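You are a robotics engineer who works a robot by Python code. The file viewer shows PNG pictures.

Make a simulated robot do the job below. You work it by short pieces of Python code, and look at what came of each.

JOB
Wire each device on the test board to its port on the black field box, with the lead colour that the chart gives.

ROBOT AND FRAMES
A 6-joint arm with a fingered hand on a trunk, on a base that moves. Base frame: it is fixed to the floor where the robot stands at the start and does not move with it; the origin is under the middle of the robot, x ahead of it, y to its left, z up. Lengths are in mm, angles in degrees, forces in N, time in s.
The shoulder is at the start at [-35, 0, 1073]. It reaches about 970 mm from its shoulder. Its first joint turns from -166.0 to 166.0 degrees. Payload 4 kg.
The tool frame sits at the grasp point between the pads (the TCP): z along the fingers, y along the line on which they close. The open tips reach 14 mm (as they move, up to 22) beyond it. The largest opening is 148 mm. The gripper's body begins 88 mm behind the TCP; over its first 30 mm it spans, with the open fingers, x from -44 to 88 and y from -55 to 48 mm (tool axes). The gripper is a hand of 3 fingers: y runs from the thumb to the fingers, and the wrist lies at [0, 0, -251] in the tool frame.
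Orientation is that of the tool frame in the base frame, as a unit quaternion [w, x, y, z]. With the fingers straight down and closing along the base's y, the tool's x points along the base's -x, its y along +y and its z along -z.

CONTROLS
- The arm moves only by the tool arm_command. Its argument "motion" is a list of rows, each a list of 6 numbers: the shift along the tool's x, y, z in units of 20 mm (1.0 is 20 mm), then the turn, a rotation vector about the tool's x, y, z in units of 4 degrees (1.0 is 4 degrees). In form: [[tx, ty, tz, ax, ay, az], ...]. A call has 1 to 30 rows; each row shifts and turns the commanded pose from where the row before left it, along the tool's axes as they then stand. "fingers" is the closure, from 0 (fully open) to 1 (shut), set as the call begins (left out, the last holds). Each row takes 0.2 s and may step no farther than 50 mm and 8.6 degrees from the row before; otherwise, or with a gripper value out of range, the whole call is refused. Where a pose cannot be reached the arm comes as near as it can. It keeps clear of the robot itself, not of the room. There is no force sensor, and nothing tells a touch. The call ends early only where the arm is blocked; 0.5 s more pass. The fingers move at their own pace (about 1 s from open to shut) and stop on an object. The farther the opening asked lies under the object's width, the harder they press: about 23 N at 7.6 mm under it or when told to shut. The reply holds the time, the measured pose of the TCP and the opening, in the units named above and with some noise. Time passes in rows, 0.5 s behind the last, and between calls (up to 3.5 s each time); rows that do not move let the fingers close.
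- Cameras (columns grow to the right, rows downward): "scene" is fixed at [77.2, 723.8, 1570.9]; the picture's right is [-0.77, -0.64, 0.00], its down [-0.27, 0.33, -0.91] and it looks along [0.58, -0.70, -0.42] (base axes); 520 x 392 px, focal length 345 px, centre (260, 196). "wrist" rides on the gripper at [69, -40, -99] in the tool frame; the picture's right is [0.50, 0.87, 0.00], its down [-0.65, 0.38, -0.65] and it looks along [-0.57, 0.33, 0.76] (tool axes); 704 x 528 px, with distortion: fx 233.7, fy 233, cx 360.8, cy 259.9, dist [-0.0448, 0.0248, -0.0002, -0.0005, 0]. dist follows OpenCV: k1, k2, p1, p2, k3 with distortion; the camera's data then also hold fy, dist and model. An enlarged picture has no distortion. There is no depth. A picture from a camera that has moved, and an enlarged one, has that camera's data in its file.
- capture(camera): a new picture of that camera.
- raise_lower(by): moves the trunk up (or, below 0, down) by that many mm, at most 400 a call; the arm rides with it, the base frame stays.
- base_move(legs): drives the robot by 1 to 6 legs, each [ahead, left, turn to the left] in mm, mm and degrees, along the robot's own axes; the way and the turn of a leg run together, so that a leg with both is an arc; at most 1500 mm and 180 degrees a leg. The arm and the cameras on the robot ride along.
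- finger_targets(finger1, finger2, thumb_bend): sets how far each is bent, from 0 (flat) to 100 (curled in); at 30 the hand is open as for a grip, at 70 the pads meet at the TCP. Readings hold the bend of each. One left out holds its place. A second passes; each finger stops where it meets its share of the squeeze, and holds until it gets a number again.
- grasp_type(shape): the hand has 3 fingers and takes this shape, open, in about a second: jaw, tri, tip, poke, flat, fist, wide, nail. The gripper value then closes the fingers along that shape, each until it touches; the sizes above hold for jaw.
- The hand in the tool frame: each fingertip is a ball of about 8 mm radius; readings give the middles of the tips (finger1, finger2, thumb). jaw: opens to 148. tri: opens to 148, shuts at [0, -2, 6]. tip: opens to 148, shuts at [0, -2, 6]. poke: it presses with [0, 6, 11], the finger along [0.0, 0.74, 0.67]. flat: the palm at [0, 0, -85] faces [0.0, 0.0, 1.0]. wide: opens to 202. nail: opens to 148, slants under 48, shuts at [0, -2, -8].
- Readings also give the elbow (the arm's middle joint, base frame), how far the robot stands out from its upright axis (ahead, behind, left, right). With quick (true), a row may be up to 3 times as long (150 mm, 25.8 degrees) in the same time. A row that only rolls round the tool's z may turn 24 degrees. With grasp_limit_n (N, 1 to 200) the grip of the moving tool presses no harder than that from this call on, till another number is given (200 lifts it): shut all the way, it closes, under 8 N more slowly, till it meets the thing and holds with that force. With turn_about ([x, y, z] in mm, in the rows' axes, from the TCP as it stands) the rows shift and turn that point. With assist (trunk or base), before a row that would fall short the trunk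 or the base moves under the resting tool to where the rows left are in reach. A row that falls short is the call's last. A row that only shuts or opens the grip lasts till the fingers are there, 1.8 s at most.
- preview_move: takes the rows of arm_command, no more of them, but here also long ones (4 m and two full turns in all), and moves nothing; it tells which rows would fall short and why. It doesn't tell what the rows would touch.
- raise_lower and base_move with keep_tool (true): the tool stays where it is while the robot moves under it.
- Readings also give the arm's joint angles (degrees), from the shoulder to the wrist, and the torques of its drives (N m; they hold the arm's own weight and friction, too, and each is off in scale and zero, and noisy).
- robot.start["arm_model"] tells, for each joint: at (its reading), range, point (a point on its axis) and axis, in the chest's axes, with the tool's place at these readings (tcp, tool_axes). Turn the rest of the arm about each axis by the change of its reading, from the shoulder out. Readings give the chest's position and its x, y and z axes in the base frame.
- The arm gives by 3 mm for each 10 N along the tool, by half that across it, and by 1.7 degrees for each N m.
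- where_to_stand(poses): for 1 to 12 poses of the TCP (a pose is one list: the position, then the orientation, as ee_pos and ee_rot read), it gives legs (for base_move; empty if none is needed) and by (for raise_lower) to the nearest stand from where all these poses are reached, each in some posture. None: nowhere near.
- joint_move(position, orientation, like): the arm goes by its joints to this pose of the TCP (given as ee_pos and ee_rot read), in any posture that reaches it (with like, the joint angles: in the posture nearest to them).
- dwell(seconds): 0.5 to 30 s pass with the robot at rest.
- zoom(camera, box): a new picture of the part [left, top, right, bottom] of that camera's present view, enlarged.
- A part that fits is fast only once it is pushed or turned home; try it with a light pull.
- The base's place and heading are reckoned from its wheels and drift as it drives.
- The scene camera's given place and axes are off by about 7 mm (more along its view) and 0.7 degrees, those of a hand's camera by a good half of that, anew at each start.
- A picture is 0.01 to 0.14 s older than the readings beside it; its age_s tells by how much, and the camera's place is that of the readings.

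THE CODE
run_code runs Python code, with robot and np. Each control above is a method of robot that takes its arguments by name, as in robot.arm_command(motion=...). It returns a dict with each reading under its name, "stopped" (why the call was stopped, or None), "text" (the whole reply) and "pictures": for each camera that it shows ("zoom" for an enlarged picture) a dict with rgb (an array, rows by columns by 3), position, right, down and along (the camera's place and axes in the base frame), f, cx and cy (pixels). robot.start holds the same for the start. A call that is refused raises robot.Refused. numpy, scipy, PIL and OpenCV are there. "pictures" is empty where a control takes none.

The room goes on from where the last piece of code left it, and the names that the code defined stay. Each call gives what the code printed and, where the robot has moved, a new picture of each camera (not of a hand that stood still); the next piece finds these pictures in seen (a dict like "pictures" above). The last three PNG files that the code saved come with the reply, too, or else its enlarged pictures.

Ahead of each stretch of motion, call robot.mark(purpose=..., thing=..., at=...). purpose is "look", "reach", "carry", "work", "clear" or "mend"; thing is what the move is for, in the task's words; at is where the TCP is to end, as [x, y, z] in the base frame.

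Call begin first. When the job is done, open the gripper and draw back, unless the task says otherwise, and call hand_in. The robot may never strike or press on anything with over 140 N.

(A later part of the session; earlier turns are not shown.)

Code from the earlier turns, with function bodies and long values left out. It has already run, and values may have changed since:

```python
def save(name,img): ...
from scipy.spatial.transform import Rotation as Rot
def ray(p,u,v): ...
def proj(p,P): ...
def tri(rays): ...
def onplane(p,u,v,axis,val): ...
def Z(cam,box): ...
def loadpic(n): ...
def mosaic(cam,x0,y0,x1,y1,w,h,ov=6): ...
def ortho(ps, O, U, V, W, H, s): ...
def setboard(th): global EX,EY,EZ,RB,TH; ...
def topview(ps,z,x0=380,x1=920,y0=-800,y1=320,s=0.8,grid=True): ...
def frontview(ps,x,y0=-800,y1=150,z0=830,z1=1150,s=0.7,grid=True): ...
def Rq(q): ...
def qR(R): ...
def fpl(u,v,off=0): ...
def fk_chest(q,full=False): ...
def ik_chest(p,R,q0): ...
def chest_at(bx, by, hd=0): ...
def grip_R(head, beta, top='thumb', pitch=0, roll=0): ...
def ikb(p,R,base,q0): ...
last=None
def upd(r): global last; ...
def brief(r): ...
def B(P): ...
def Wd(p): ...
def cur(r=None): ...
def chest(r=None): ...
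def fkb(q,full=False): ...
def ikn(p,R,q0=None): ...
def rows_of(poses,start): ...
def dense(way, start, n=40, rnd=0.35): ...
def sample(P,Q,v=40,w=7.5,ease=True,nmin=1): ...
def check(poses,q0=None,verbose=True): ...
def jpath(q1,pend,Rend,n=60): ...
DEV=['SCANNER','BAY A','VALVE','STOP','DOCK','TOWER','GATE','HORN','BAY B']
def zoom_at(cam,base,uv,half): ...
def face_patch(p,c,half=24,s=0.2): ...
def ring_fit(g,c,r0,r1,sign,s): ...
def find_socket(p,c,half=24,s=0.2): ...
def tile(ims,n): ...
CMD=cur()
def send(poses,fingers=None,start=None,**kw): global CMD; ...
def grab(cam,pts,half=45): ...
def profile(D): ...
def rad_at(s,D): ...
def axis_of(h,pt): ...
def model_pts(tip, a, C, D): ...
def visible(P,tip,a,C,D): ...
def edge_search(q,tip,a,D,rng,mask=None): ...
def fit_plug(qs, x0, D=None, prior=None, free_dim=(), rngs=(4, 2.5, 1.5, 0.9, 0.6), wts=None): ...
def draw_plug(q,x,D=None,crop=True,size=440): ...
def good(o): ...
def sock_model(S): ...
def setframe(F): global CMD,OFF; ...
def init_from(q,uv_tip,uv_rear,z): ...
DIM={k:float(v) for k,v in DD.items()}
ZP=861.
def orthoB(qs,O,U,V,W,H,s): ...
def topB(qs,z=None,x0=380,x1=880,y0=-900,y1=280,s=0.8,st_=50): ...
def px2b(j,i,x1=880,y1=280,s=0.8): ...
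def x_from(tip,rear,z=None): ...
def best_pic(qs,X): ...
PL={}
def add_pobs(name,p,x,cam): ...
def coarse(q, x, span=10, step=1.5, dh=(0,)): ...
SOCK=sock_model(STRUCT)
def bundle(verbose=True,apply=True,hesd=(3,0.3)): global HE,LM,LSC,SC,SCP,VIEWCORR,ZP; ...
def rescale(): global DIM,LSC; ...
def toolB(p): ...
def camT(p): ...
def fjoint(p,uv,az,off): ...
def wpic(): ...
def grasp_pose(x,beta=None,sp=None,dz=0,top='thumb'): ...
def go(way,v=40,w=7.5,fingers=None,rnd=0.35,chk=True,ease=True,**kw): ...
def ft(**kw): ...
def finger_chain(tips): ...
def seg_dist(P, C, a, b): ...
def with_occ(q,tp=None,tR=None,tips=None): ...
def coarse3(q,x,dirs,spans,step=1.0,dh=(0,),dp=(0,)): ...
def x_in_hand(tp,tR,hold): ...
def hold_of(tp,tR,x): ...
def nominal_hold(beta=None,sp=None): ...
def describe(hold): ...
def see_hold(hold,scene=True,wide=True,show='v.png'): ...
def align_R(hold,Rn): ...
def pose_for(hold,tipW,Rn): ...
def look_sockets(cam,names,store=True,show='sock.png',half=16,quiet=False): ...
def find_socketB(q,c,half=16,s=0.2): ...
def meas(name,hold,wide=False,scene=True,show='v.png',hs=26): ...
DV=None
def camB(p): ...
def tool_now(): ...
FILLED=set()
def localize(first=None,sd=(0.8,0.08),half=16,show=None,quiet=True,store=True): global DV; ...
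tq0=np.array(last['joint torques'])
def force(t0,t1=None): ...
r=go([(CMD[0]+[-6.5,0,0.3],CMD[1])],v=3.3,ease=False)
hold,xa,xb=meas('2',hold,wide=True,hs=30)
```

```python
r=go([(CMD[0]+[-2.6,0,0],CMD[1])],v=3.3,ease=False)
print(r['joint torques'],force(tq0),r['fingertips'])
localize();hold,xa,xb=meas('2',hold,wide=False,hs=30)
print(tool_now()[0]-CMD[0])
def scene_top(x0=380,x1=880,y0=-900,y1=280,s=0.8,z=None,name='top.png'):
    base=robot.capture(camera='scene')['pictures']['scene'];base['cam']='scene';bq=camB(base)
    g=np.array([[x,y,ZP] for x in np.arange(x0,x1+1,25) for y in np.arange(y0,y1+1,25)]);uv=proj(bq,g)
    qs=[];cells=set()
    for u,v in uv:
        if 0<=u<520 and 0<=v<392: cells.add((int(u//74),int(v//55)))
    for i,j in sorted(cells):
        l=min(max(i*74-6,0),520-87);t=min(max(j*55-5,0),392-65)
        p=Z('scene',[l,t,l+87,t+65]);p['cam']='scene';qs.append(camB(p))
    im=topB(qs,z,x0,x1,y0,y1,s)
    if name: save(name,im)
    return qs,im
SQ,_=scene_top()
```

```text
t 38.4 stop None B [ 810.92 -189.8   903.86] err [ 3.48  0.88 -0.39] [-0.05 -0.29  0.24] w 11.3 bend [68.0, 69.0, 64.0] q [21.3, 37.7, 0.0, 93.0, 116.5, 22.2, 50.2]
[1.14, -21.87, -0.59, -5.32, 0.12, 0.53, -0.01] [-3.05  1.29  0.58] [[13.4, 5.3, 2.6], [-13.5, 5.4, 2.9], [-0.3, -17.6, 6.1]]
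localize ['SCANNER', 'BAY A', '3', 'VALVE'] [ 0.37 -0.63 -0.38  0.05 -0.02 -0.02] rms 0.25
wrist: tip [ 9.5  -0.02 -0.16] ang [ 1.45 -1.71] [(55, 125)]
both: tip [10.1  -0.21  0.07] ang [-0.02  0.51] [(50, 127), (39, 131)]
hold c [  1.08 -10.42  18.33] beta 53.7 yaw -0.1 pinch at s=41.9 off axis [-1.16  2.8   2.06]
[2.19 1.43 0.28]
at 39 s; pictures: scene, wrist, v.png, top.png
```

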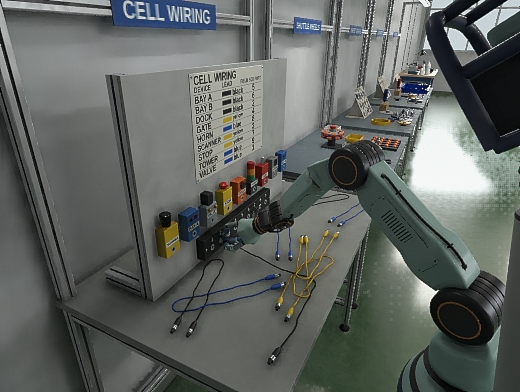

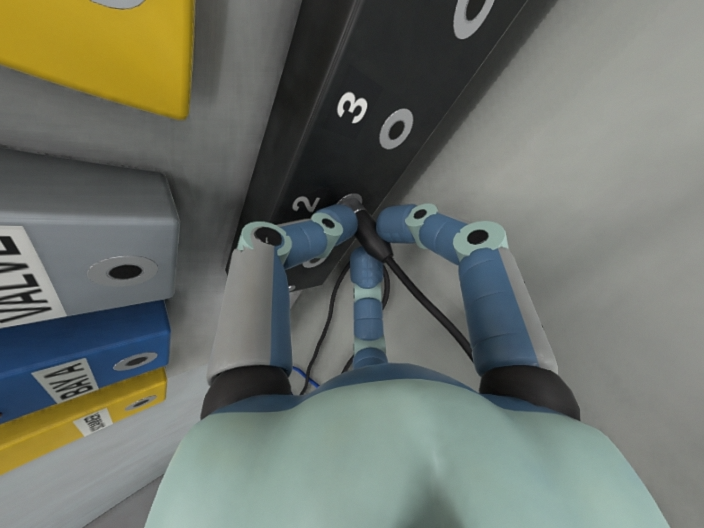

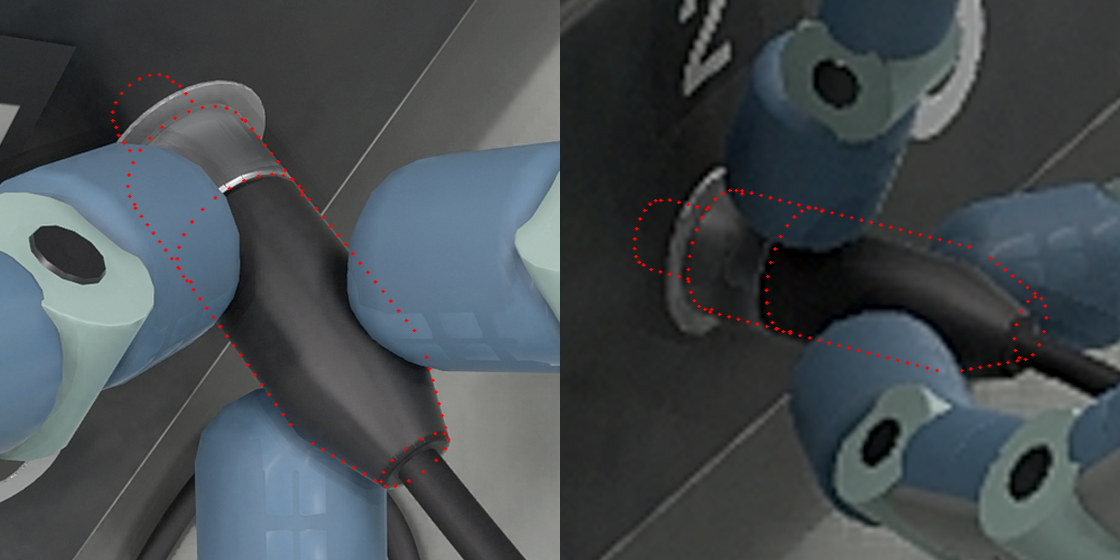

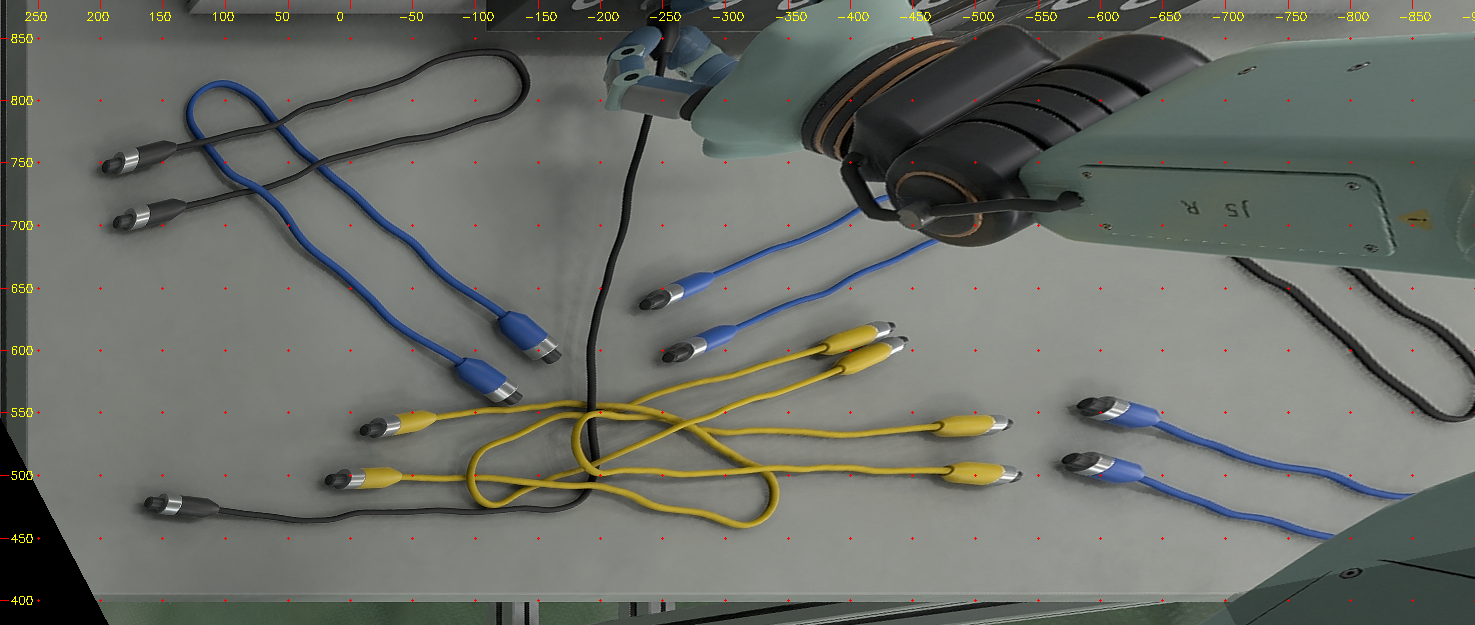

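```python
robot.mark(purpose='clear',thing='black lead, first plug',at=[float(v) for v in Wd(CMD[0]+[-40,0,40])])
r=ft(finger1=61,finger2=61)
FILLED.add('2')
localize()
tp,tR=tool_now()
xs=np.r_[SOCK['2']+[-10,0,0],0,0]
q=with_occ(camB(grab('wrist',[xs[:3]-[8,0,0]],half=26)[0]),tp,tR);o0=q['occ'];q['occ']=lambda P,C:o0(P,C)|(P[:,0]>840.5)
qs=with_occ(camB(grab('scene',[xs[:3]],half=30)[0]),tp,tR);o1=qs['occ'];qs['occ']=lambda P,C:o1(P,C)|(P[:,0]>840.5)
ks=('rt','lt','rb','lb','re','le')
x,DD,ql=fit_plug([q,qs],xs,free_dim=ks,prior=lambda x:np.r_[(x[0]-831)*30,(x[1]+10*np.sin(np.radians(x[3]))-SOCK['2'][1])*10,(x[2]+10*np.sin(np.radians(x[4]))-901)*10,(x[5:]-[DIM[k] for k in ks])*0.1],rngs=(1.5,1.2,1,0.7,0.5,0.5))
print(x,{k:round(float(v),2) for k,v in DD.items()},ql)
save('v.png',tile([draw_plug(q,x,DD,size=560),draw_plug(qs,x,DD,size=560)],2))
save('top.png',topB(SQ,ZP-3,430,640,-400,0,0.3))
```

```text
t 39.8 bend [61.0, 62.0, 62.0] w 22.3 tips [[24.0, 10.7, 1.9], [-23.5, 11.4, 1.9], [0.0, -17.9, 2.4]] None
localize ['SCANNER', 'BAY A', '3', 'VALVE'] [ 1.23  0.54  0.24  0.11  0.01 -0.01] rms 0.19
[ 831.   -189.3   900.55   -0.01    2.58] {'rn': 4.38, 'ln': 9.97, 'rt': 7.87, 'lt': 21.38, 'rb': 7.65, 'lb': 44.31, 're': 4.2, 'le': 53.71} [(64, 127), (55, 129)]
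at 40 s; pictures: scene, wrist, v.png, top.png
```

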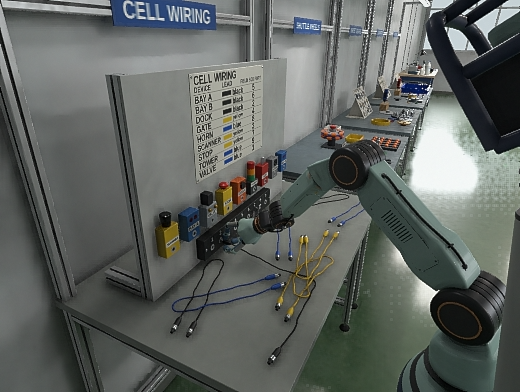

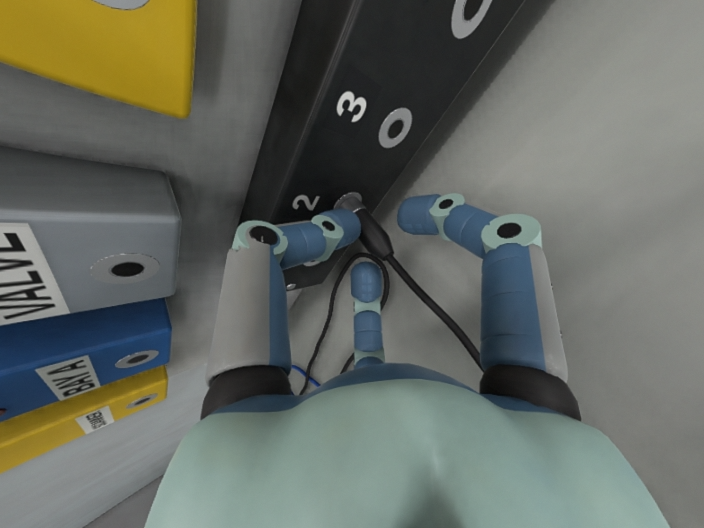

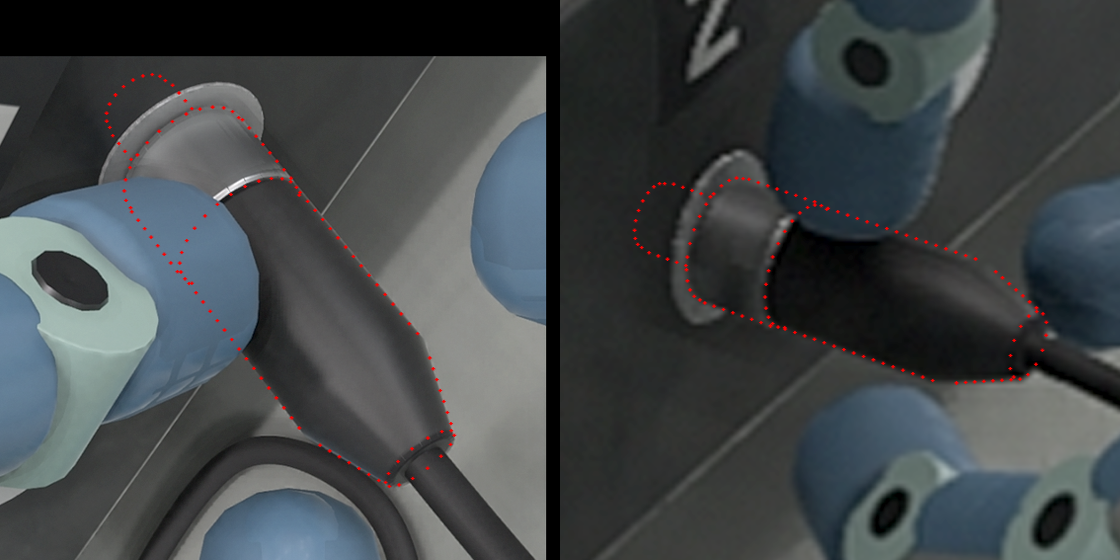

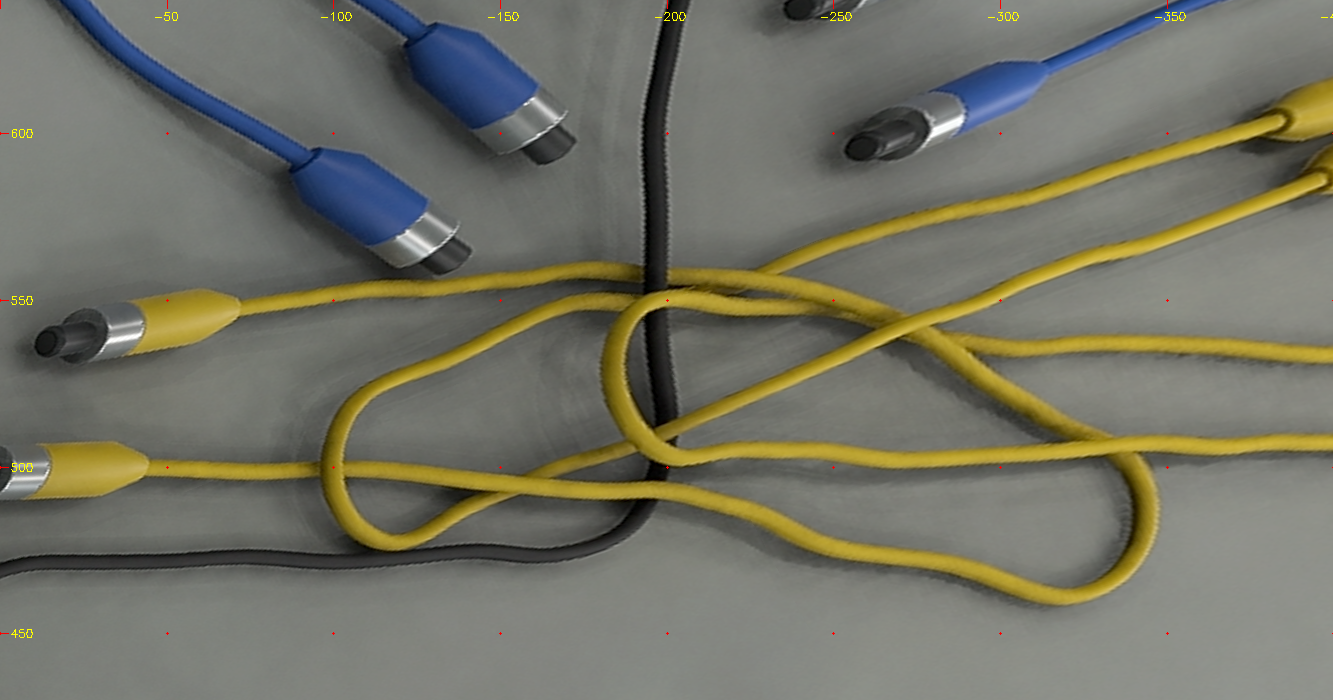

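```python
DIM.update(rt=7.75,re=4.1,le=53.9)
def refit_scene(n,x=None,span=8,dh=(-10,-5,0,5,10),pitch=3.,zs=3.):
    x=np.array(PL[n] if x is None else x,float);x[2]=ZP;x[4]=0
    q=camB(grab('scene',[x[:3]],half=45)[0])
    x=coarse3(q,x,((1,0,0),(0,1,0)),(span,span),step=1.2,dh=dh)
    xx,_,ql=fit_plug([q],x,prior=lambda x:[x[4]*pitch,(x[2]-ZP)*zs],rngs=(2.5,2,1.5,1));PL[n]=xx;print(n,xx,ql)
    return draw_plug(q,xx,size=280)
PL['Y1b'][:2]=(495,-14);PL['Y1a'][:2]=(540,-38)
for n in('K1a','K1b','B1a','B1b','K2b'): PL[n][:2]=LM[n][:2]+6*axis_of(PL[n][3],0)[:2]
save('v.png',tile([refit_scene(n) for n in('K1a','K1b','B1a','B1b','K2b','Y1a','Y1b')],4))
def pose_info(p,R,q0=None):
    q,ok=ikn(p,R,q0);_,_,pts=fkb(q,True);print('ok',ok,q.round(0),'wrist',pts[4].round(0),'elbow',pts[2].round(0));return q
for dh in(0,-8,-12):
    for top in('thumb','finger1'):
        x=PL['K1a'].copy();x[3]+=dh;p,R=grasp_pose(x,top=top);pose_info(p,R,[0,50,0,70,50,80,50]);print('   cam',p+R@np.array([75,-43,-105]))
for n in('BAY A','SCANNER','1','3','VALVE'):
    for b in(48,54):
        p,R=pose_for(nominal_hold(b),SOCK[n],grip_R(0,b));print(n,b,end=' ');pose_info(p,R,[0,30,0,90,90,20,60])
x=PL['B1b'];p,R=grasp_pose(x);pose_info(p,R,[0,50,0,60,-40,100,-50])
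x=PL['B1a'];p,R=grasp_pose(x);pose_info(p,R,[0,50,0,60,-40,100,-50])
```

```text
K1a [752.2  176.41 855.17 105.05  -0.04] [(86, 143)]
K1b [706.85 167.78 855.17 103.62   0.02] [(109, 143)]
B1a [ 605.8  -148.54  855.17 -130.76    0.01] [(116, 129)]
B1b [ 571.36 -116.3   855.17 -124.63    0.01] [(111, 131)]
K2b [476.43 142.07 855.17  83.75   0.03] [(95, 143)]
Y1a [539.64 -30.95 855.17 100.05   0.01] [(118, 143)]
Y1b [497.75 -16.06 855.17  94.79  -0.  ] [(54, 143)]
ok True [ 2. 66.  0. 36. 46. 87. 63.] wrist [ 805.  -20. 1034.] elbow [ 470.   -8. 1126.]
   cam [841.92 131.6  968.18]
ok True [  3.  65.   0.  39.  46.  86. -60.] wrist [ 800.  -31. 1024.] elbow [ 469.  -14. 1130.]
   cam [692.03  82.19 958.43]
ok True [ 2. 58.  0. 52. 49. 77. 61.] wrist [ 777.  -26. 1034.] elbow [ 460.  -11. 1174.]
   cam [834.8  119.55 968.18]
ok True [  3.  58.   0.  55.  49.  76. -61.] wrist [ 771.  -36. 1024.] elbow [ 459.  -16. 1176.]
   cam [679.5   91.48 958.43]
ok True [ 3. 55.  0. 58. 51. 72. 61.] wrist [ 763.  -27. 1034.] elbow [ 454.  -11. 1192.]
   cam [830.64 113.92 968.18]
ok True [  3.  55.   0.  61.  52.  72. -62.] wrist [ 756.  -36. 1024.] elbow [ 453.  -16. 1194.]
   cam [673.75  96.76 958.43]
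BAY A 48 ok True [  6.  22.   0.  98.  57.   6. 120.] wrist [ 615.  -45. 1183.] elbow [ 324.  -13. 1370.]
BAY A 54 ok True [  6.  21.   0. 103. 144.   9.  33.] wrist [ 598.  -45. 1162.] elbow [ 322.  -13. 1372.]
SCANNER 48 ok True [ -6.  22.   0.  98. 122.  -6.  61.] wrist [ 615.   55. 1183.] elbow [ 324.   22. 1370.]
SCANNER 54 ok True [ -6.  21.   0. 103. 217.   9. -34.] wrist [ 598.   55. 1162.] elbow [ 322.   22. 1372.]
1 48 ok True [ 15.  34.   0.  97. 118.  15.  53.] wrist [ 615. -137. 1079.] elbow [ 374.  -60. 1317.]
1 54 ok True [ 16.  34.   0. 101. 140.  22.  31.] wrist [ 598. -137. 1058.] elbow [ 376.  -62. 1315.]
3 48 ok True [26. 38.  0. 88. 93. 22. 72.] wrist [ 615. -241. 1079.] elbow [ 377. -110. 1295.]
3 54 ok True [ 26.  39.   0.  92. 115.  26.  50.] wrist [ 598. -241. 1058.] elbow [ 377. -113. 1294.]
VALVE 48 ok True [ 17.  24.   0.  93.  68.  15. 103.] wrist [ 615. -145. 1183.] elbow [ 331.  -51. 1360.]
VALVE 54 ok True [ 17.  24.   0.  98. 107.  16.  65.] wrist [ 598. -145. 1162.] elbow [ 329.  -52. 1362.]
ok True [ -5.  44.   0.  83. -36.  81. -32.] wrist [ 687.   51. 1034.] elbow [ 423.   27. 1258.]
ok True [ -0.  51.   0.  67. -34.  88. -36.] wrist [ 739.    6. 1034.] elbow [ 444.    5. 1218.]
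at 40 s; pictures: v.png
```

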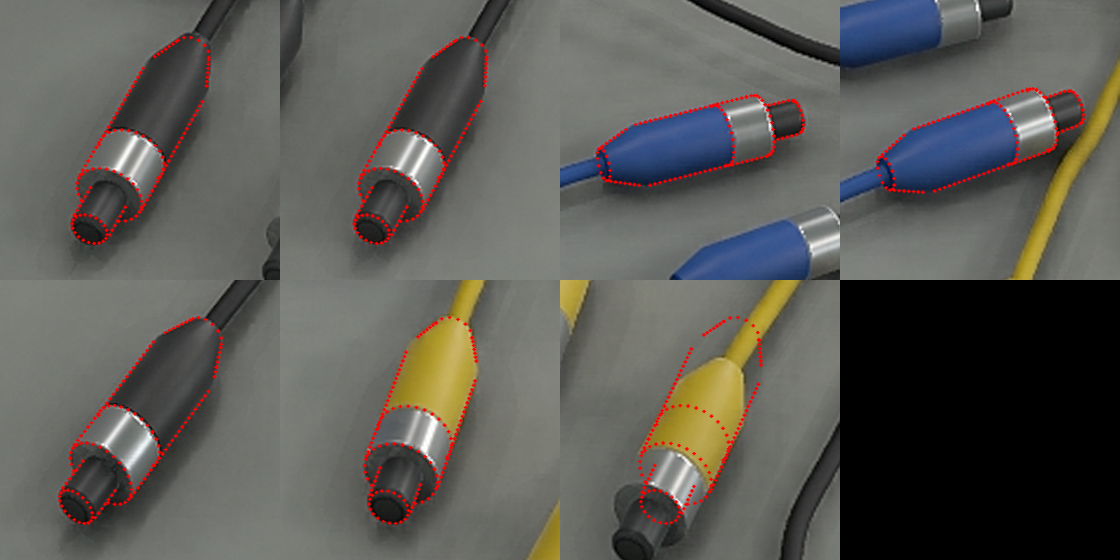

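```python
def hand_pts(tips=None):
    pts=[];
    for t,j3,j2,b in finger_chain(tips or last['fingertips']):
        pts+=[(t,10,'tip'),(j3,10,'j3'),(j2,12,'j2'),(b,16,'palm')]
    pts+=[(np.array([0,0,-110.]),48,'body'),(np.array([72,-42,-112.]),22,'cam'),(np.array([0,0,-165.]),36,'neck'),(np.array([0,0,-205.]),45,'neck'),(np.array([0,0,-251.]),55,'wrist')]
    return pts
def board_gap(X):
    # distance to the box, the devices and the board
    def box(lo,hi): return np.linalg.norm(np.maximum(np.maximum(np.array(lo)-X,X-np.array(hi)),0),axis=-1)
    g=np.minimum(box([841,-597,872],[882,-93,952]),box([882,-800,845],[920,125,1500]))
    for d in DEV:
        y=SOCK[d][1];g=np.minimum(g,box([841,y-29,988],[882,y+29,1135]))
        if d in('VALVE','DOCK','HORN'): g=np.minimum(g,box([828,y-20,1036],[841,y+20,1072]))
    return g
def plug_gap(X,skip=()):
    g=np.full(X.shape[:-1],999.)
    for n in FILLED:
        if n in skip: continue
        S=SOCK[n];d=X-S;d[...,0]=np.minimum(d[...,0]+44,0);g=np.minimum(g,np.linalg.norm(d,axis=-1)-8)
    return g
def clearance(poses,tips=None,skip=(),verbose=True):
    hp=hand_pts(tips);L=np.array([h[0] for h in hp]);rr=np.array([h[1] for h in hp])
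    X=np.array([p+L@R.T for p,R in poses])
    out={}
    for nm,g in(('board',board_gap(X)-rr),('table',X[...,2]-(ZP-7.7)-rr),('plugs',plug_gap(X,skip)-rr)):
        i,j=np.unravel_index(g.argmin(),g.shape);out[nm]=(round(float(g.min()),1),hp[j][2],int(i))
    if verbose: print('clearance',out)
    return out
def jseg(a,qa,b,qb,n=50):
    f0=fkb(qa);f1=fkb(qb);PP=[];QQ=[]
    for s in np.linspace(0,1,n):
        p,R=fkb(qa+(qb-qa)*s)
        PP.append(p+(1-s)*(a[0]-f0[0])+s*(b[0]-f1[0]))
        QQ.append(Rot.from_rotvec((1-s)*Rot.from_matrix(a[1]@f0[1].T).as_rotvec()+s*Rot.from_matrix(b[1]@f1[1].T).as_rotvec()).as_matrix()@R)
    return np.array(PP),np.array(QQ)
def smooth(P,Q,v,w,k=1.0):
    # resample evenly in effort and round the corners
    ps=sample(P,Q,v=v/6,w=w/6,ease=False);P=np.array([P[0]]+[p for p,_ in ps]);Q=np.array([Q[0]]+[R for _,R in ps])
    kk=int(6*k);P2=P.copy();Q2=Q.copy()
    for i in range(len(P)):
        m=min(kk,i,len(P)-1-i)
        P2[i]=P[i-m:i+m+1].mean(0);U,_,Vt=np.linalg.svd(Q[i-m:i+m+1].mean(0));Q2[i]=U@Vt
    return P2,Q2
def ik_near(p,R,qseed):
    q,ok=ikn(p,R,qseed)
    for i in(4,6): q[i]=(q[i]+180)%360-180
    return q,ok
def ik_up(p,R,sign=1):
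    # solution with the wrist bent the usual way
    c,C=chest();wc=C.T@(p-251*R[:,2]-c);az=-np.degrees(np.arctan2(wc[1],wc[0]-30));best=None
    for q4 in(0,70,-70,140,-140):
        q,ok=ik_near(p,R,[az,35,0,90,q4,50*sign,0])
        if ok and q[3]>0:
            if q[5]*sign<0: q[4]=(q[4]+360)%360-180;q[5]=-q[5];q[6]=(q[6]+360)%360-180
            return q,True
    return q,False
def transit(pre,post,v=42,w=8.0,k=1.0,qb=None,lift=0):
    # straight legs pre (from CMD), a leg by the joints, straight legs post
    Ps=[];Qs=[];qa=np.array(last['joint angles'],float);a=CMD
    if pre:
        P,Q=dense(pre,CMD,rnd=0);Ps.append(P);Qs.append(Q);a=pre[-1]
        for p,R in sample(P,Q,v=20,w=4): qa,_=ikn(p,R,qa)
    b=post[0]
    if qb is None: qb,ok=ik_up(*b);assert ok
    P,Q=jseg(a,qa,b,qb);P[:,2]+=lift*np.sin(np.linspace(0,np.pi,len(P)));Ps.append(P);Qs.append(Q)
    if len(post)>1:
        P,Q=dense(post[1:],b,rnd=0);Ps.append(P);Qs.append(Q)
    P,Q=smooth(np.concatenate(Ps),np.concatenate(Qs),v,w,k)
    return sample(P,Q,v=v,w=w)
BETA=44.;SO=42.
OPEN=np.array([0,11.3,6.])
def grasp_pose(x,beta=None,so=None,dz=0,top='thumb',dh=0):
    beta=BETA if beta is None else beta;so=SO if so is None else so
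    a=axis_of(x[3],x[4]);R=grip_R(x[3]+dh,beta,top,pitch=x[4]);Rt=grip_R(x[3]+dh,beta,'thumb',pitch=x[4])
    return x[:3]-(so-20)*a-Rt@OPEN+[0,0,dz],R
def hover_pose(x,back=18,up=34,**kw):
    p,R=grasp_pose(x,**kw);return p-back*axis_of(x[3],0)+[0,0,up],R
def retreat(d=40): 
    return (CMD[0]-d*CMD[1][:,2]+[0,0,6],CMD[1])
def show_path(poses,**kw):
    ok,Qs=check(poses);clearance(poses,**kw);print(np.array([np.r_[p,q[[0,1,3,4,5,6]]] for (p,R),q in zip(poses,Qs[1:])])[::2].round(0))
hv=hover_pose(PL['B1b'])
poses=transit([retreat(45)],[(hv[0]+[0,0,25],hv[1]),hv],lift=10)
show_path(poses,skip=('2',))
```

```text
ik ok True n 33 end [ -5.  40.   0.  82. -33.  82. -35.] min [ -5.  31.   0.  82. -33.  22. -36.] max [ 22.  40.   0. 100. 116.  83.  50.] maxstep 5.7
clearance {'board': (23.4, 'tip', 0), 'table': (4.5, 'tip', 22), 'plugs': (944.0, 'wrist', 0)}
[[ 793. -191.  918.   22.   35.   97.  116.   23.   50.]
 [ 779. -155.  939.   22.   31.  100.  107.   27.   46.]
 [ 780. -115.  939.   20.   31.   99.   98.   30.   42.]
 [ 775.  -77.  935.   18.   31.   97.   88.   34.   37.]
 [ 764.  -41.  930.   17.   31.   96.   79.   38.   32.]
 [ 747.  -11.  922.   15.   32.   95.   70.   42.   26.]
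 [ 726.   14.  913.   13.   32.   94.   61.   46.   21.]
 [ 701.   32.  904.   11.   33.   93.   52.   50.   16.]
 [ 675.   42.  894.   10.   33.   91.   43.   53.   10.]
 [ 649.   44.  885.    8.   34.   90.   34.   57.    4.]
 [ 625.   38.  878.    6.   34.   89.   25.   61.   -2.]
 [ 604.   25.  874.    4.   35.   87.   15.   65.   -8.]
 [ 588.    5.  874.    2.   35.   86.    5.   69.  -14.]
 [ 579.  -19.  880.    0.   36.   85.   -5.   73.  -20.]
 [ 578.  -46.  892.   -2.   37.   83.  -16.   78.  -26.]
 [ 584.  -72.  911.   -4.   38.   82.  -27.   82.  -33.]
 [ 592.  -87.  901.   -5.   40.   82.  -33.   82.  -35.]]
at 40 s; pictures: none, as the robot has not moved
```

```python
def plan(way,v=42,w=8.0,k=1.0):
    P,Q=dense(way,CMD,rnd=0);P,Q=smooth(P,Q,v,w,k);return sample(P,Q,v=v,w=w)
rt=retreat(40)
poses=plan([(rt[0],grip_R(0,46)),(np.array([735,-165,960.]),grip_R(-15,26)),(np.array([660,-120,955.]),grip_R(-70,28)),(hv[0]+[8,6,22],grip_R(-115,42)),hv])
show_path(poses,skip=('2',))
```

```text
ik ok False n 19 end [ -5.  40.   0.  82. -33.  82. 325.] min [ -7.  22.   0.  82. -41.  15.  50.] max [ 22.  40.   0.  98. 116.  82. 325.] maxstep 43.9
clearance {'board': (22.8, 'tip', 0), 'table': (33.0, 'tip', 18), 'plugs': (944.0, 'wrist', 0)}
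[[ 793. -191.  919.   22.   34.   95.  107.   20.   60.]
 [ 755. -178.  948.   18.   27.   95.   35.   16.  140.]
 [ 729. -161.  959.   14.   24.   93.   -1.   27.  187.]
 [ 707. -148.  958.   10.   22.   97.  -21.   29.  223.]
 [ 685. -135.  957.    6.   22.   98.  -33.   36.  251.]
 [ 664. -122.  955.    2.   22.   98.  -37.   44.  271.]
 [ 643. -109.  946.   -2.   25.   96.  -41.   55.  290.]
 [ 623.  -96.  935.   -5.   30.   92.  -40.   66.  305.]
 [ 603.  -84.  923.   -7.   35.   87.  -37.   76.  318.]
 [ 592.  -87.  901.   -5.   40.   82.  -33.   82.  325.]]
at 40 s; pictures: none, as the robot has not moved
```

```python
def flip(q):
    q=np.array(q,float);q[4]=(q[4]+360)%360-180;q[5]=-q[5];q[6]=(q[6]+360)%360-180;return q
def ik_fam(p,R):
    # the solution with the fourth joint on its positive side
    q,ok=ik_up(p,R)
    if q[4]<-10: q=flip(q)
    return q,ok
def transit(pre,post,v=42,w=8.0,k=1.0,qb=None,bulge=(0,0,0)):
    Ps=[];Qs=[];qa=np.array(last['joint angles'],float);a=CMD
    if pre:
        P,Q=dense(pre,CMD,rnd=0);Ps.append(P);Qs.append(Q);a=pre[-1]
        for p,R in sample(P,Q,v=20,w=4): qa,_=ikn(p,R,qa)
    b=post[0]
    if qb is None: qb,ok=ik_fam(*b);assert ok
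    # the tool point goes straight; the wrist joints go evenly
    n=60;PP=[];QQ=[];q=qa.copy();f0=fkb(qa);f1=fkb(qb)
    for s in np.linspace(0,1,n):
        pt=(1-s)*np.array(a[0])+s*np.array(b[0])+np.array(bulge)*np.sin(np.pi*s)
        q[4:]=(qa+(qb-qa)*s)[4:]
        for it in range(6):
            p0,_=fkb(q);e=pt-p0
            if np.linalg.norm(e)<0.05: break
            J=np.array([(fkb(q+0.1*np.eye(7)[i])[0]-p0)/0.1 for i in(0,1,3)]).T;q[[0,1,3]]+=np.clip(np.linalg.solve(J,e),-10,10)
        R=fkb(q)[1];PP.append(pt);QQ.append(Rot.from_rotvec((1-s)*Rot.from_matrix(a[1]@f0[1].T).as_rotvec()+s*Rot.from_matrix(b[1]@f1[1].T).as_rotvec()).as_matrix()@R)
    Ps.append(np.array(PP));Qs.append(np.array(QQ))
    if len(post)>1:
        P,Q=dense(post[1:],b,rnd=0);Ps.append(P);Qs.append(Q)
    P,Q=smooth(np.concatenate(Ps),np.concatenate(Qs),v,w,k)
    return sample(P,Q,v=v,w=w)
poses=transit([retreat(40)],[(hv[0]+[4,4,20],hv[1]),hv],bulge=(0,0,10))
show_path(poses,skip=('2',))
def preview(poses): 
    t=robot.preview_move(motion=rows_of(poses,CMD)[:30])['text'];print(t);return t
preview(poses);
```

```text
ik ok True n 19 end [ -5.  40.   0.  82. 147. -82. 145.] min [ -6.  22.   0.  81. 116. -83.  50.] max [ 22.  40.   0. 105. 147.  23. 145.] maxstep 12.2
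clearance {'board': (23.0, 'tip', 0), 'table': (33.0, 'tip', 18), 'plugs': (944.0, 'wrist', 0)}
[[ 793. -191.  918.   22.   35.   97.  116.   23.   50.]
 [ 756. -179.  937.   19.   27.  104.  119.   12.   60.]
 [ 734. -166.  938.   14.   24.  105.  118.   -2.   77.]
 [ 712. -153.  939.    9.   22.  105.  126.  -15.   84.]
 [ 691. -140.  938.    5.   22.  103.  130.  -28.   95.]
 [ 669. -127.  936.    1.   24.  100.  134.  -41.  106.]
 [ 648. -114.  933.   -2.   27.   96.  138.  -53.  117.]
 [ 628. -102.  929.   -4.   31.   90.  141.  -65.  127.]
 [ 608.  -90.  924.   -5.   36.   84.  145.  -77.  138.]
 [ 592.  -87.  901.   -5.   40.   82.  147.  -82.  145.]]
every row is in reach
fingertips at the last pose, as now bent (base frame): [[579.0, 52.0, 897.0], [623.0, 34.0, 897.0], [593.0, 23.0, 916.0]]
at 40 s; pictures: scene, wrist
```

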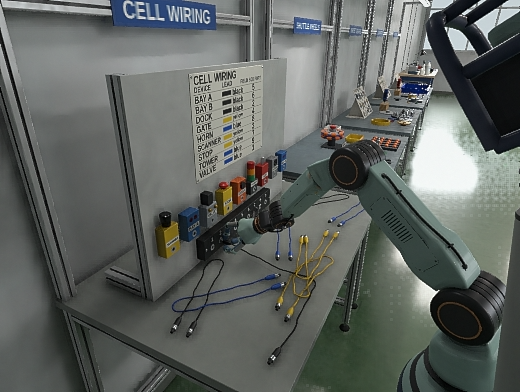

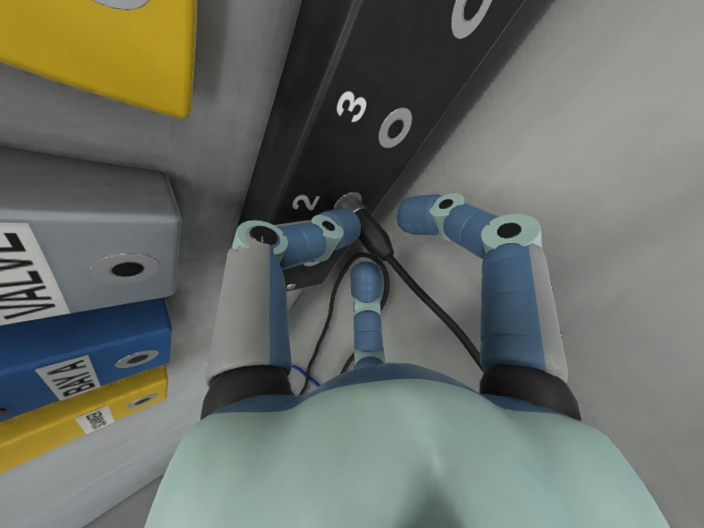

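```python
def mark(purpose,thing,at): robot.mark(purpose=purpose,thing=thing,at=[round(float(v),1) for v in Wd(at)])
mark('reach','blue lead, first plug',grasp_pose(PL['B1b'])[0])
r=send(poses,fingers=0.79)
print(r['fingertips'])
def see_table_plug(n,span=6,dh=(-6,-3,0,3,6),free_z=0.3,show='v.png',loc=True):
    global DV
    DV=None
    tp,tR=tool_now();x=np.array(PL[n],float)
    q=with_occ(camB(grab('wrist',[x[:3]-6*axis_of(x[3],0)],half=36)[0]),tp,tR)
    x=coarse3(q,x,((1,0,0),(0,1,0)),(span,span),step=1.0,dh=dh)
    xx,_,ql=fit_plug([q],x,prior=lambda x:[x[4]*0.15,(x[2]-ZP)*free_z],rngs=(2,1.5,1,0.7,0.5));print(n,xx,ql,'moved',xx-PL[n],'tool err',tp-CMD[0])
    if show: save(show,draw_plug(q,xx,crop=False))
    return xx,tp-CMD[0]
xk,err=see_table_plug('B1b')
```

```text
t 44.0 stop None B [593.64 -85.79 901.66] err [1.8  0.85 0.32] [ 0.22  0.05 -0.27] w 30.7 bend [62.0, 62.0, 61.0] q [-5.2, 40.1, 0.0, 81.2, 146.9, -82.4, 144.5]
[[20.1, 12.0, 5.5], [-19.6, 12.4, 6.1], [-0.4, -24.0, 5.9]]
B1b [ 572.08 -115.44  855.35 -124.47   -0.09] [(94, 129)] moved [ 0.72  0.86  0.18  0.16 -0.1 ] tool err [1.7  0.71 1.62]
at 44 s; pictures: scene, wrist, v.png
```

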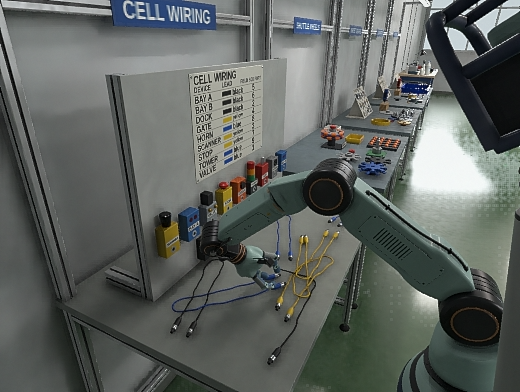

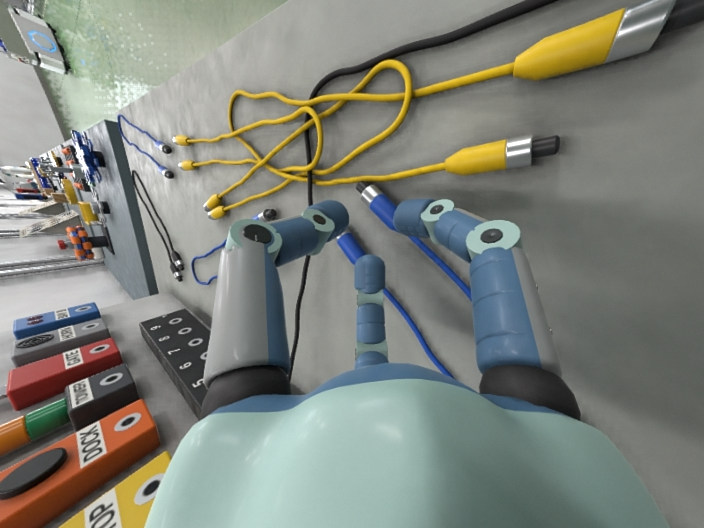

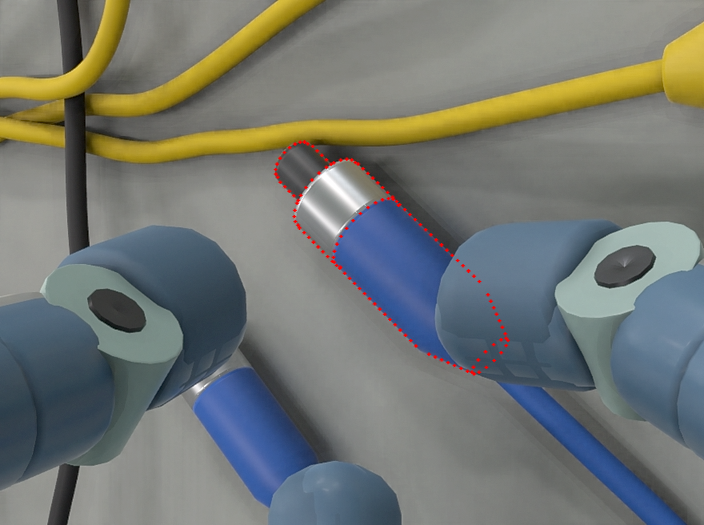

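```python
def descend(xk,err,dz=-3.0,**kw):
    pg,Rg=grasp_pose(xk,dz=dz,**kw);pg=pg-err;a=axis_of(xk[3],0)
    poses=plan([(pg+[0,0,14]-3*a,Rg),(pg,Rg)],v=11,w=4,k=0.6)
    r=send(poses);tp,tR=tool_now();print('tips',r['fingertips'],[(tp+tR@np.array(t)).round(1) for t in r['fingertips'][:2]],'tool err',tp-CMD[0],r['joint torques'])
    return r
r=descend(xk,err)
r=ft(finger1=78,finger2=78)
def nominal_hold(beta=None,sp=40.5):
    b=np.radians(BETA if beta is None else beta);a=np.array([0,-np.cos(b),np.sin(b)]);n=np.array([0,-np.sin(b),-np.cos(b)])
    return np.array([0,5.3,3.3])+2*n+(sp-20)*a,a
hold,xw=see_hold(nominal_hold())
tp,tR=tool_now();print([(tp+tR@np.array(t)).round(1) for t in r['fingertips']],'tool err',tp-CMD[0])
```

```text
t 45.5 stop None B [583.3  -99.69 865.26] err [2.73 1.6  2.33] [ 0.27  0.03 -0.17] w 30.8 bend [63.0, 63.0, 61.0] q [-3.9, 42.1, 0.0, 84.5, 145.7, -77.1, 146.5]
tips [[19.9, 9.0, 4.8], [-20.2, 8.8, 4.6], [-0.4, -24.0, 5.9]] [array([567.9, -84.7, 856.4]), array([ 600.9, -107.5,  856.7])] tool err [1.91 2.61 3.18] [0.54, -19.38, -0.68, -3.3, -0.05, 0.01, 0.0]
t 46.5 bend [66.0, 66.0, 61.0] w 17.1 tips [[13.1, 6.4, 7.2], [-13.6, 6.1, 6.0], [-0.4, -24.0, 5.9]] None
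plug [ 569.06 -117.29  856.02 -123.78    1.2 ] [(83, 129)]
hold c [ 0.25 -8.97 19.82] beta 42.6 yaw -1.0 pinch at s=40.1 off axis [-0.84  0.39  0.4 ]
[array([569.5, -93.9, 854.4]), array([ 591.8, -108.7,  855.3]), array([ 568.7, -119. ,  876.3])] tool err [-0.09  0.16  1.  ]
at 50 s; pictures: scene, wrist, v.png
```

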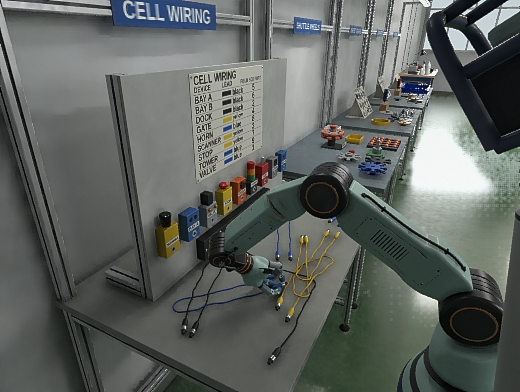

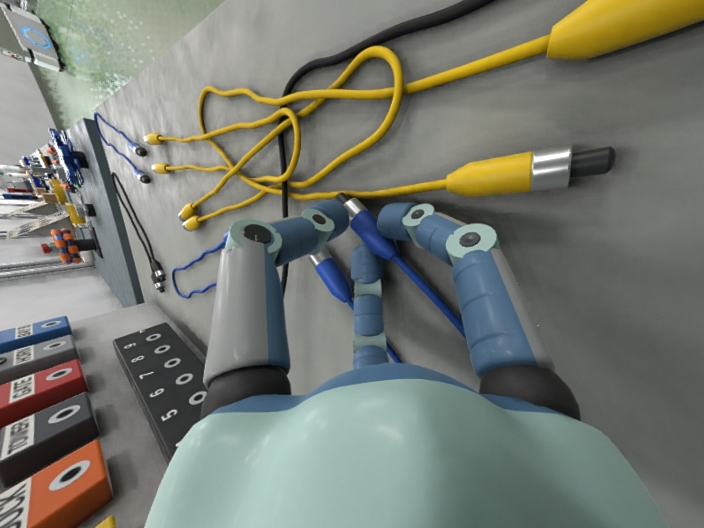

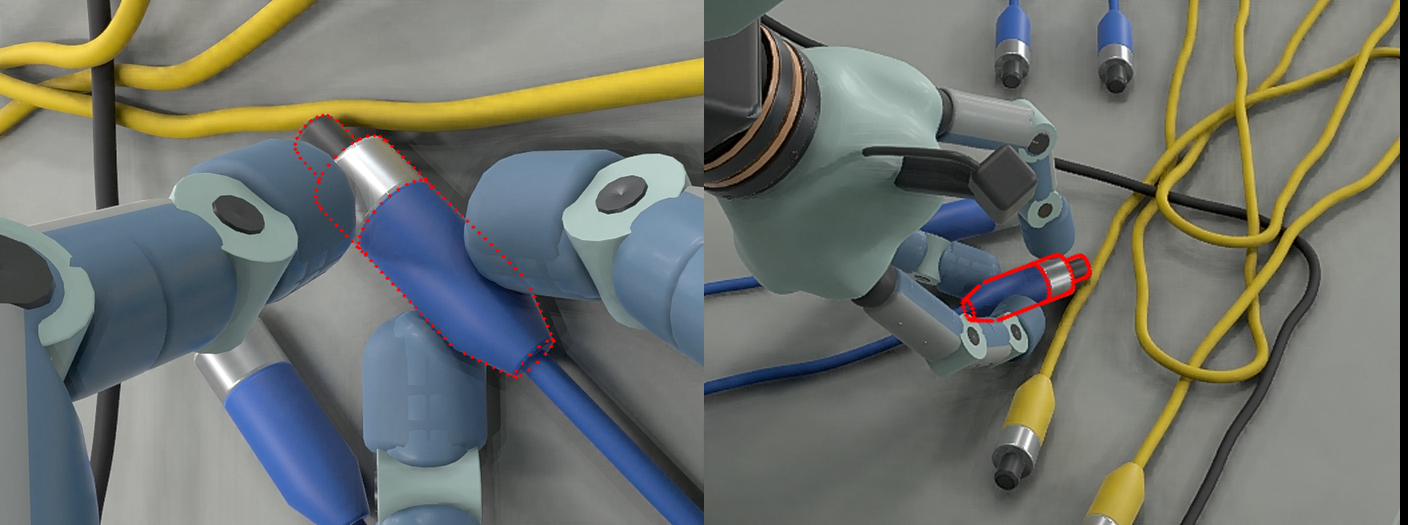

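```python
r=ft(thumb_bend=66)
hold,xw=see_hold(hold,show='v0.png')
mark('carry','blue lead, first plug, to port 1',SOCK['1']-[45,0,-10])
r=send(plan([(CMD[0]+[4,5,45],CMD[1])],v=16))
print(r['fingertips'])
hold,xw=see_hold(hold)
```

```text
t 51.3 bend [66.0, 66.0, 66.0] w 9.9 tips [[12.6, 5.0, 6.6], [-13.6, 4.6, 6.6], [-0.5, -16.4, 5.3]] None
plug [ 568.26 -117.82  855.39 -125.43    1.55] [(72, 129)]
hold c [ 0.49 -9.02 20.47] beta 42.2 yaw 0.7 pinch at s=39.6 off axis [-0.76 -0.66 -0.72]
t 52.5 stop None B [585.29 -95.32 908.06] err [0.72 0.98 0.13] [ 0.29  0.09 -0.31] w 10.0 bend [66.0, 66.0, 66.0] q [-4.3, 38.4, 0.0, 83.5, 146.5, -81.3, 144.1]
[[12.6, 5.0, 6.6], [-14.1, 4.8, 6.9], [-0.5, -16.4, 5.3]]
plug [ 573.44 -112.59  899.47 -125.47    1.21] [(73, 129)]
hold c [ 0.49 -8.71 20.81] beta 42.6 yaw 0.7 pinch at s=39.6 off axis [-1.   -0.78 -0.83]
at 53 s; pictures: scene, wrist, v0.png, v.png
```

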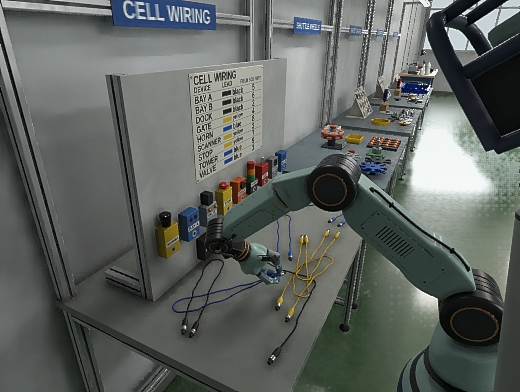

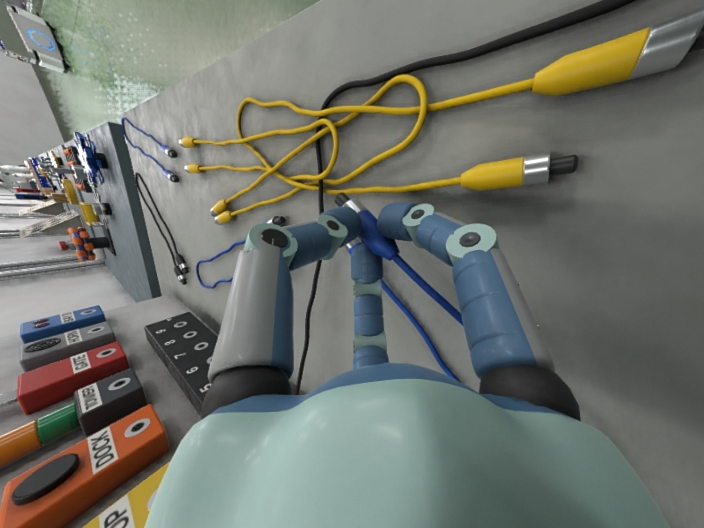

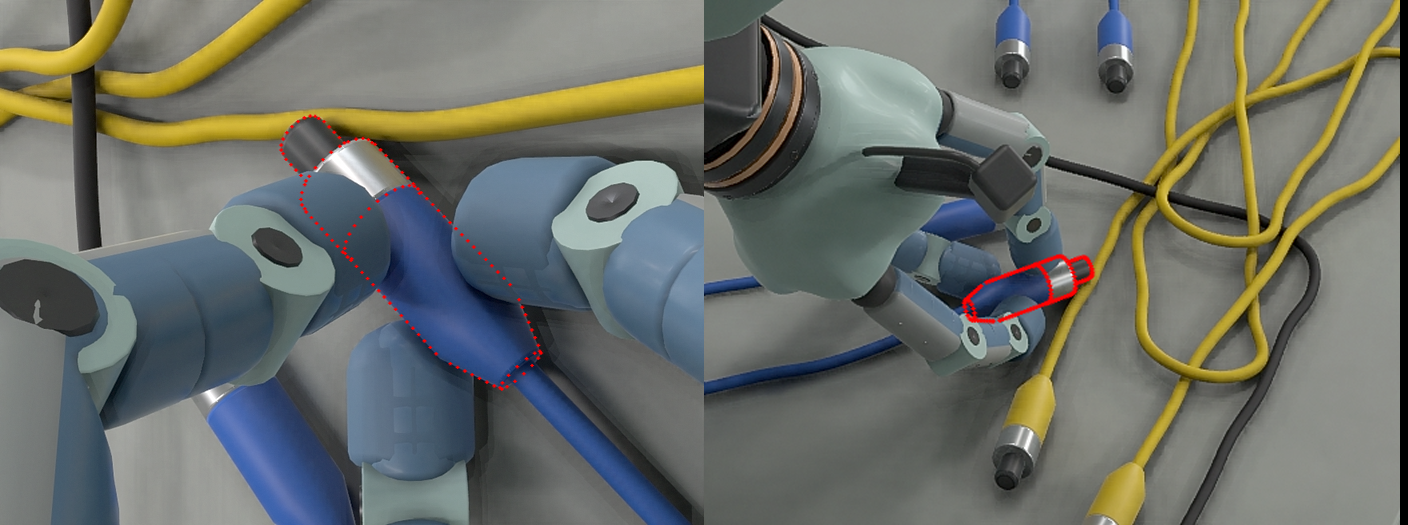

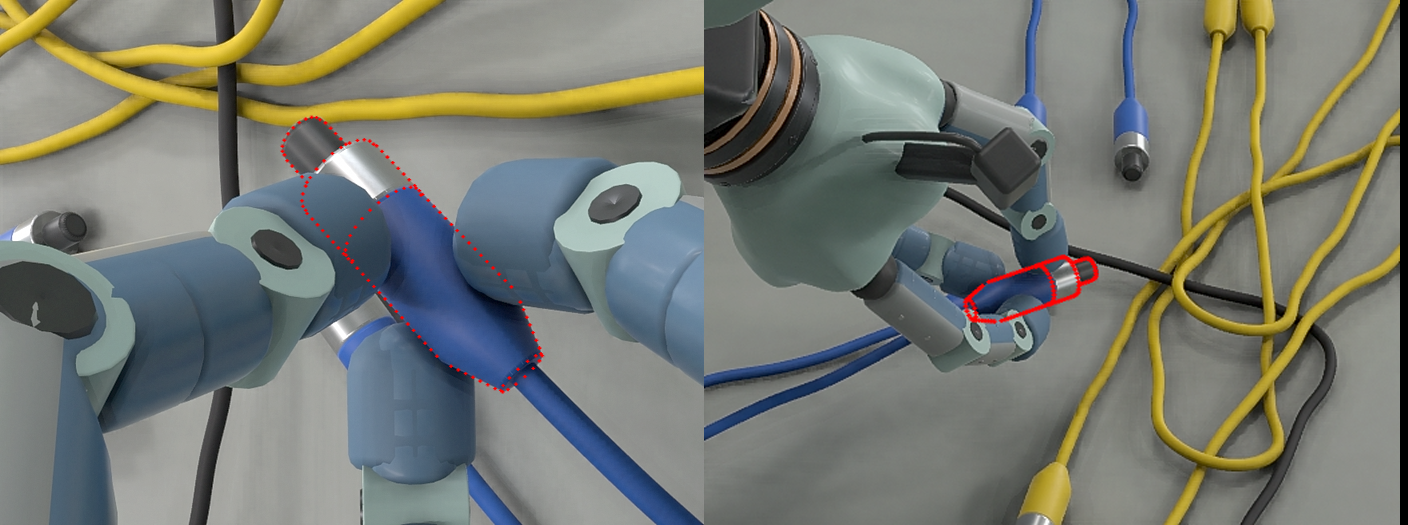

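```python
ERR=np.array([0.4,0.7,1.1])
def carry_plan(name,hold,d=14,bulge=(0,0,15),pre=None,roll=0,qb=None,back=45):
    b=np.degrees(np.arctan2(hold[1][2],-hold[1][1]))
    pi,Ri=pose_for(hold,SOCK[name]-[d,0,0],grip_R(0,b,roll=roll));pi=pi-ERR
    return transit(pre or [],[(pi+[-back,0,10],Ri),(pi,Ri)],bulge=bulge,v=38,qb=qb)
poses=carry_plan('1',hold)
show_path(poses);preview(poses);
```

```text
ik ok True n 18 end [16. 32.  0. 96. 88. 13. 82.] min [ -5.  21.   0.  84.  88. -81.  69.] max [ 16.  38.   0. 110. 146.  13. 144.] maxstep 10.1
clearance {'board': (27.2, 'tip', 17), 'table': (41.9, 'tip', 17), 'plugs': (15.4, 'j3', 17)}
[[ 589.  -97.  910.   -5.   37.   85.  145.  -79.  142.]
 [ 607. -102.  916.   -5.   32.   92.  140.  -68.  133.]
 [ 625. -107.  922.   -4.   28.   98.  135.  -57.  124.]
 [ 644. -112.  926.   -2.   24.  103.  129.  -45.  115.]
 [ 663. -117.  929.    1.   22.  107.  124.  -33.  105.]
 [ 683. -122.  929.    4.   21.  109.  118.  -21.   95.]
 [ 703. -128.  927.    9.   21.  110.  112.   -9.   86.]
 [ 724. -133.  923.   13.   23.  109.  109.    4.   73.]
 [ 768. -138.  913.   16.   30.  100.   95.   13.   75.]]
every row is in reach
fingertips at the last pose, as now bent (base frame): [[803.0, 16.0, 905.0], [797.0, 42.0, 905.0], [815.0, 32.0, 920.0]]
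at 53 s; pictures: scene, wrist
```

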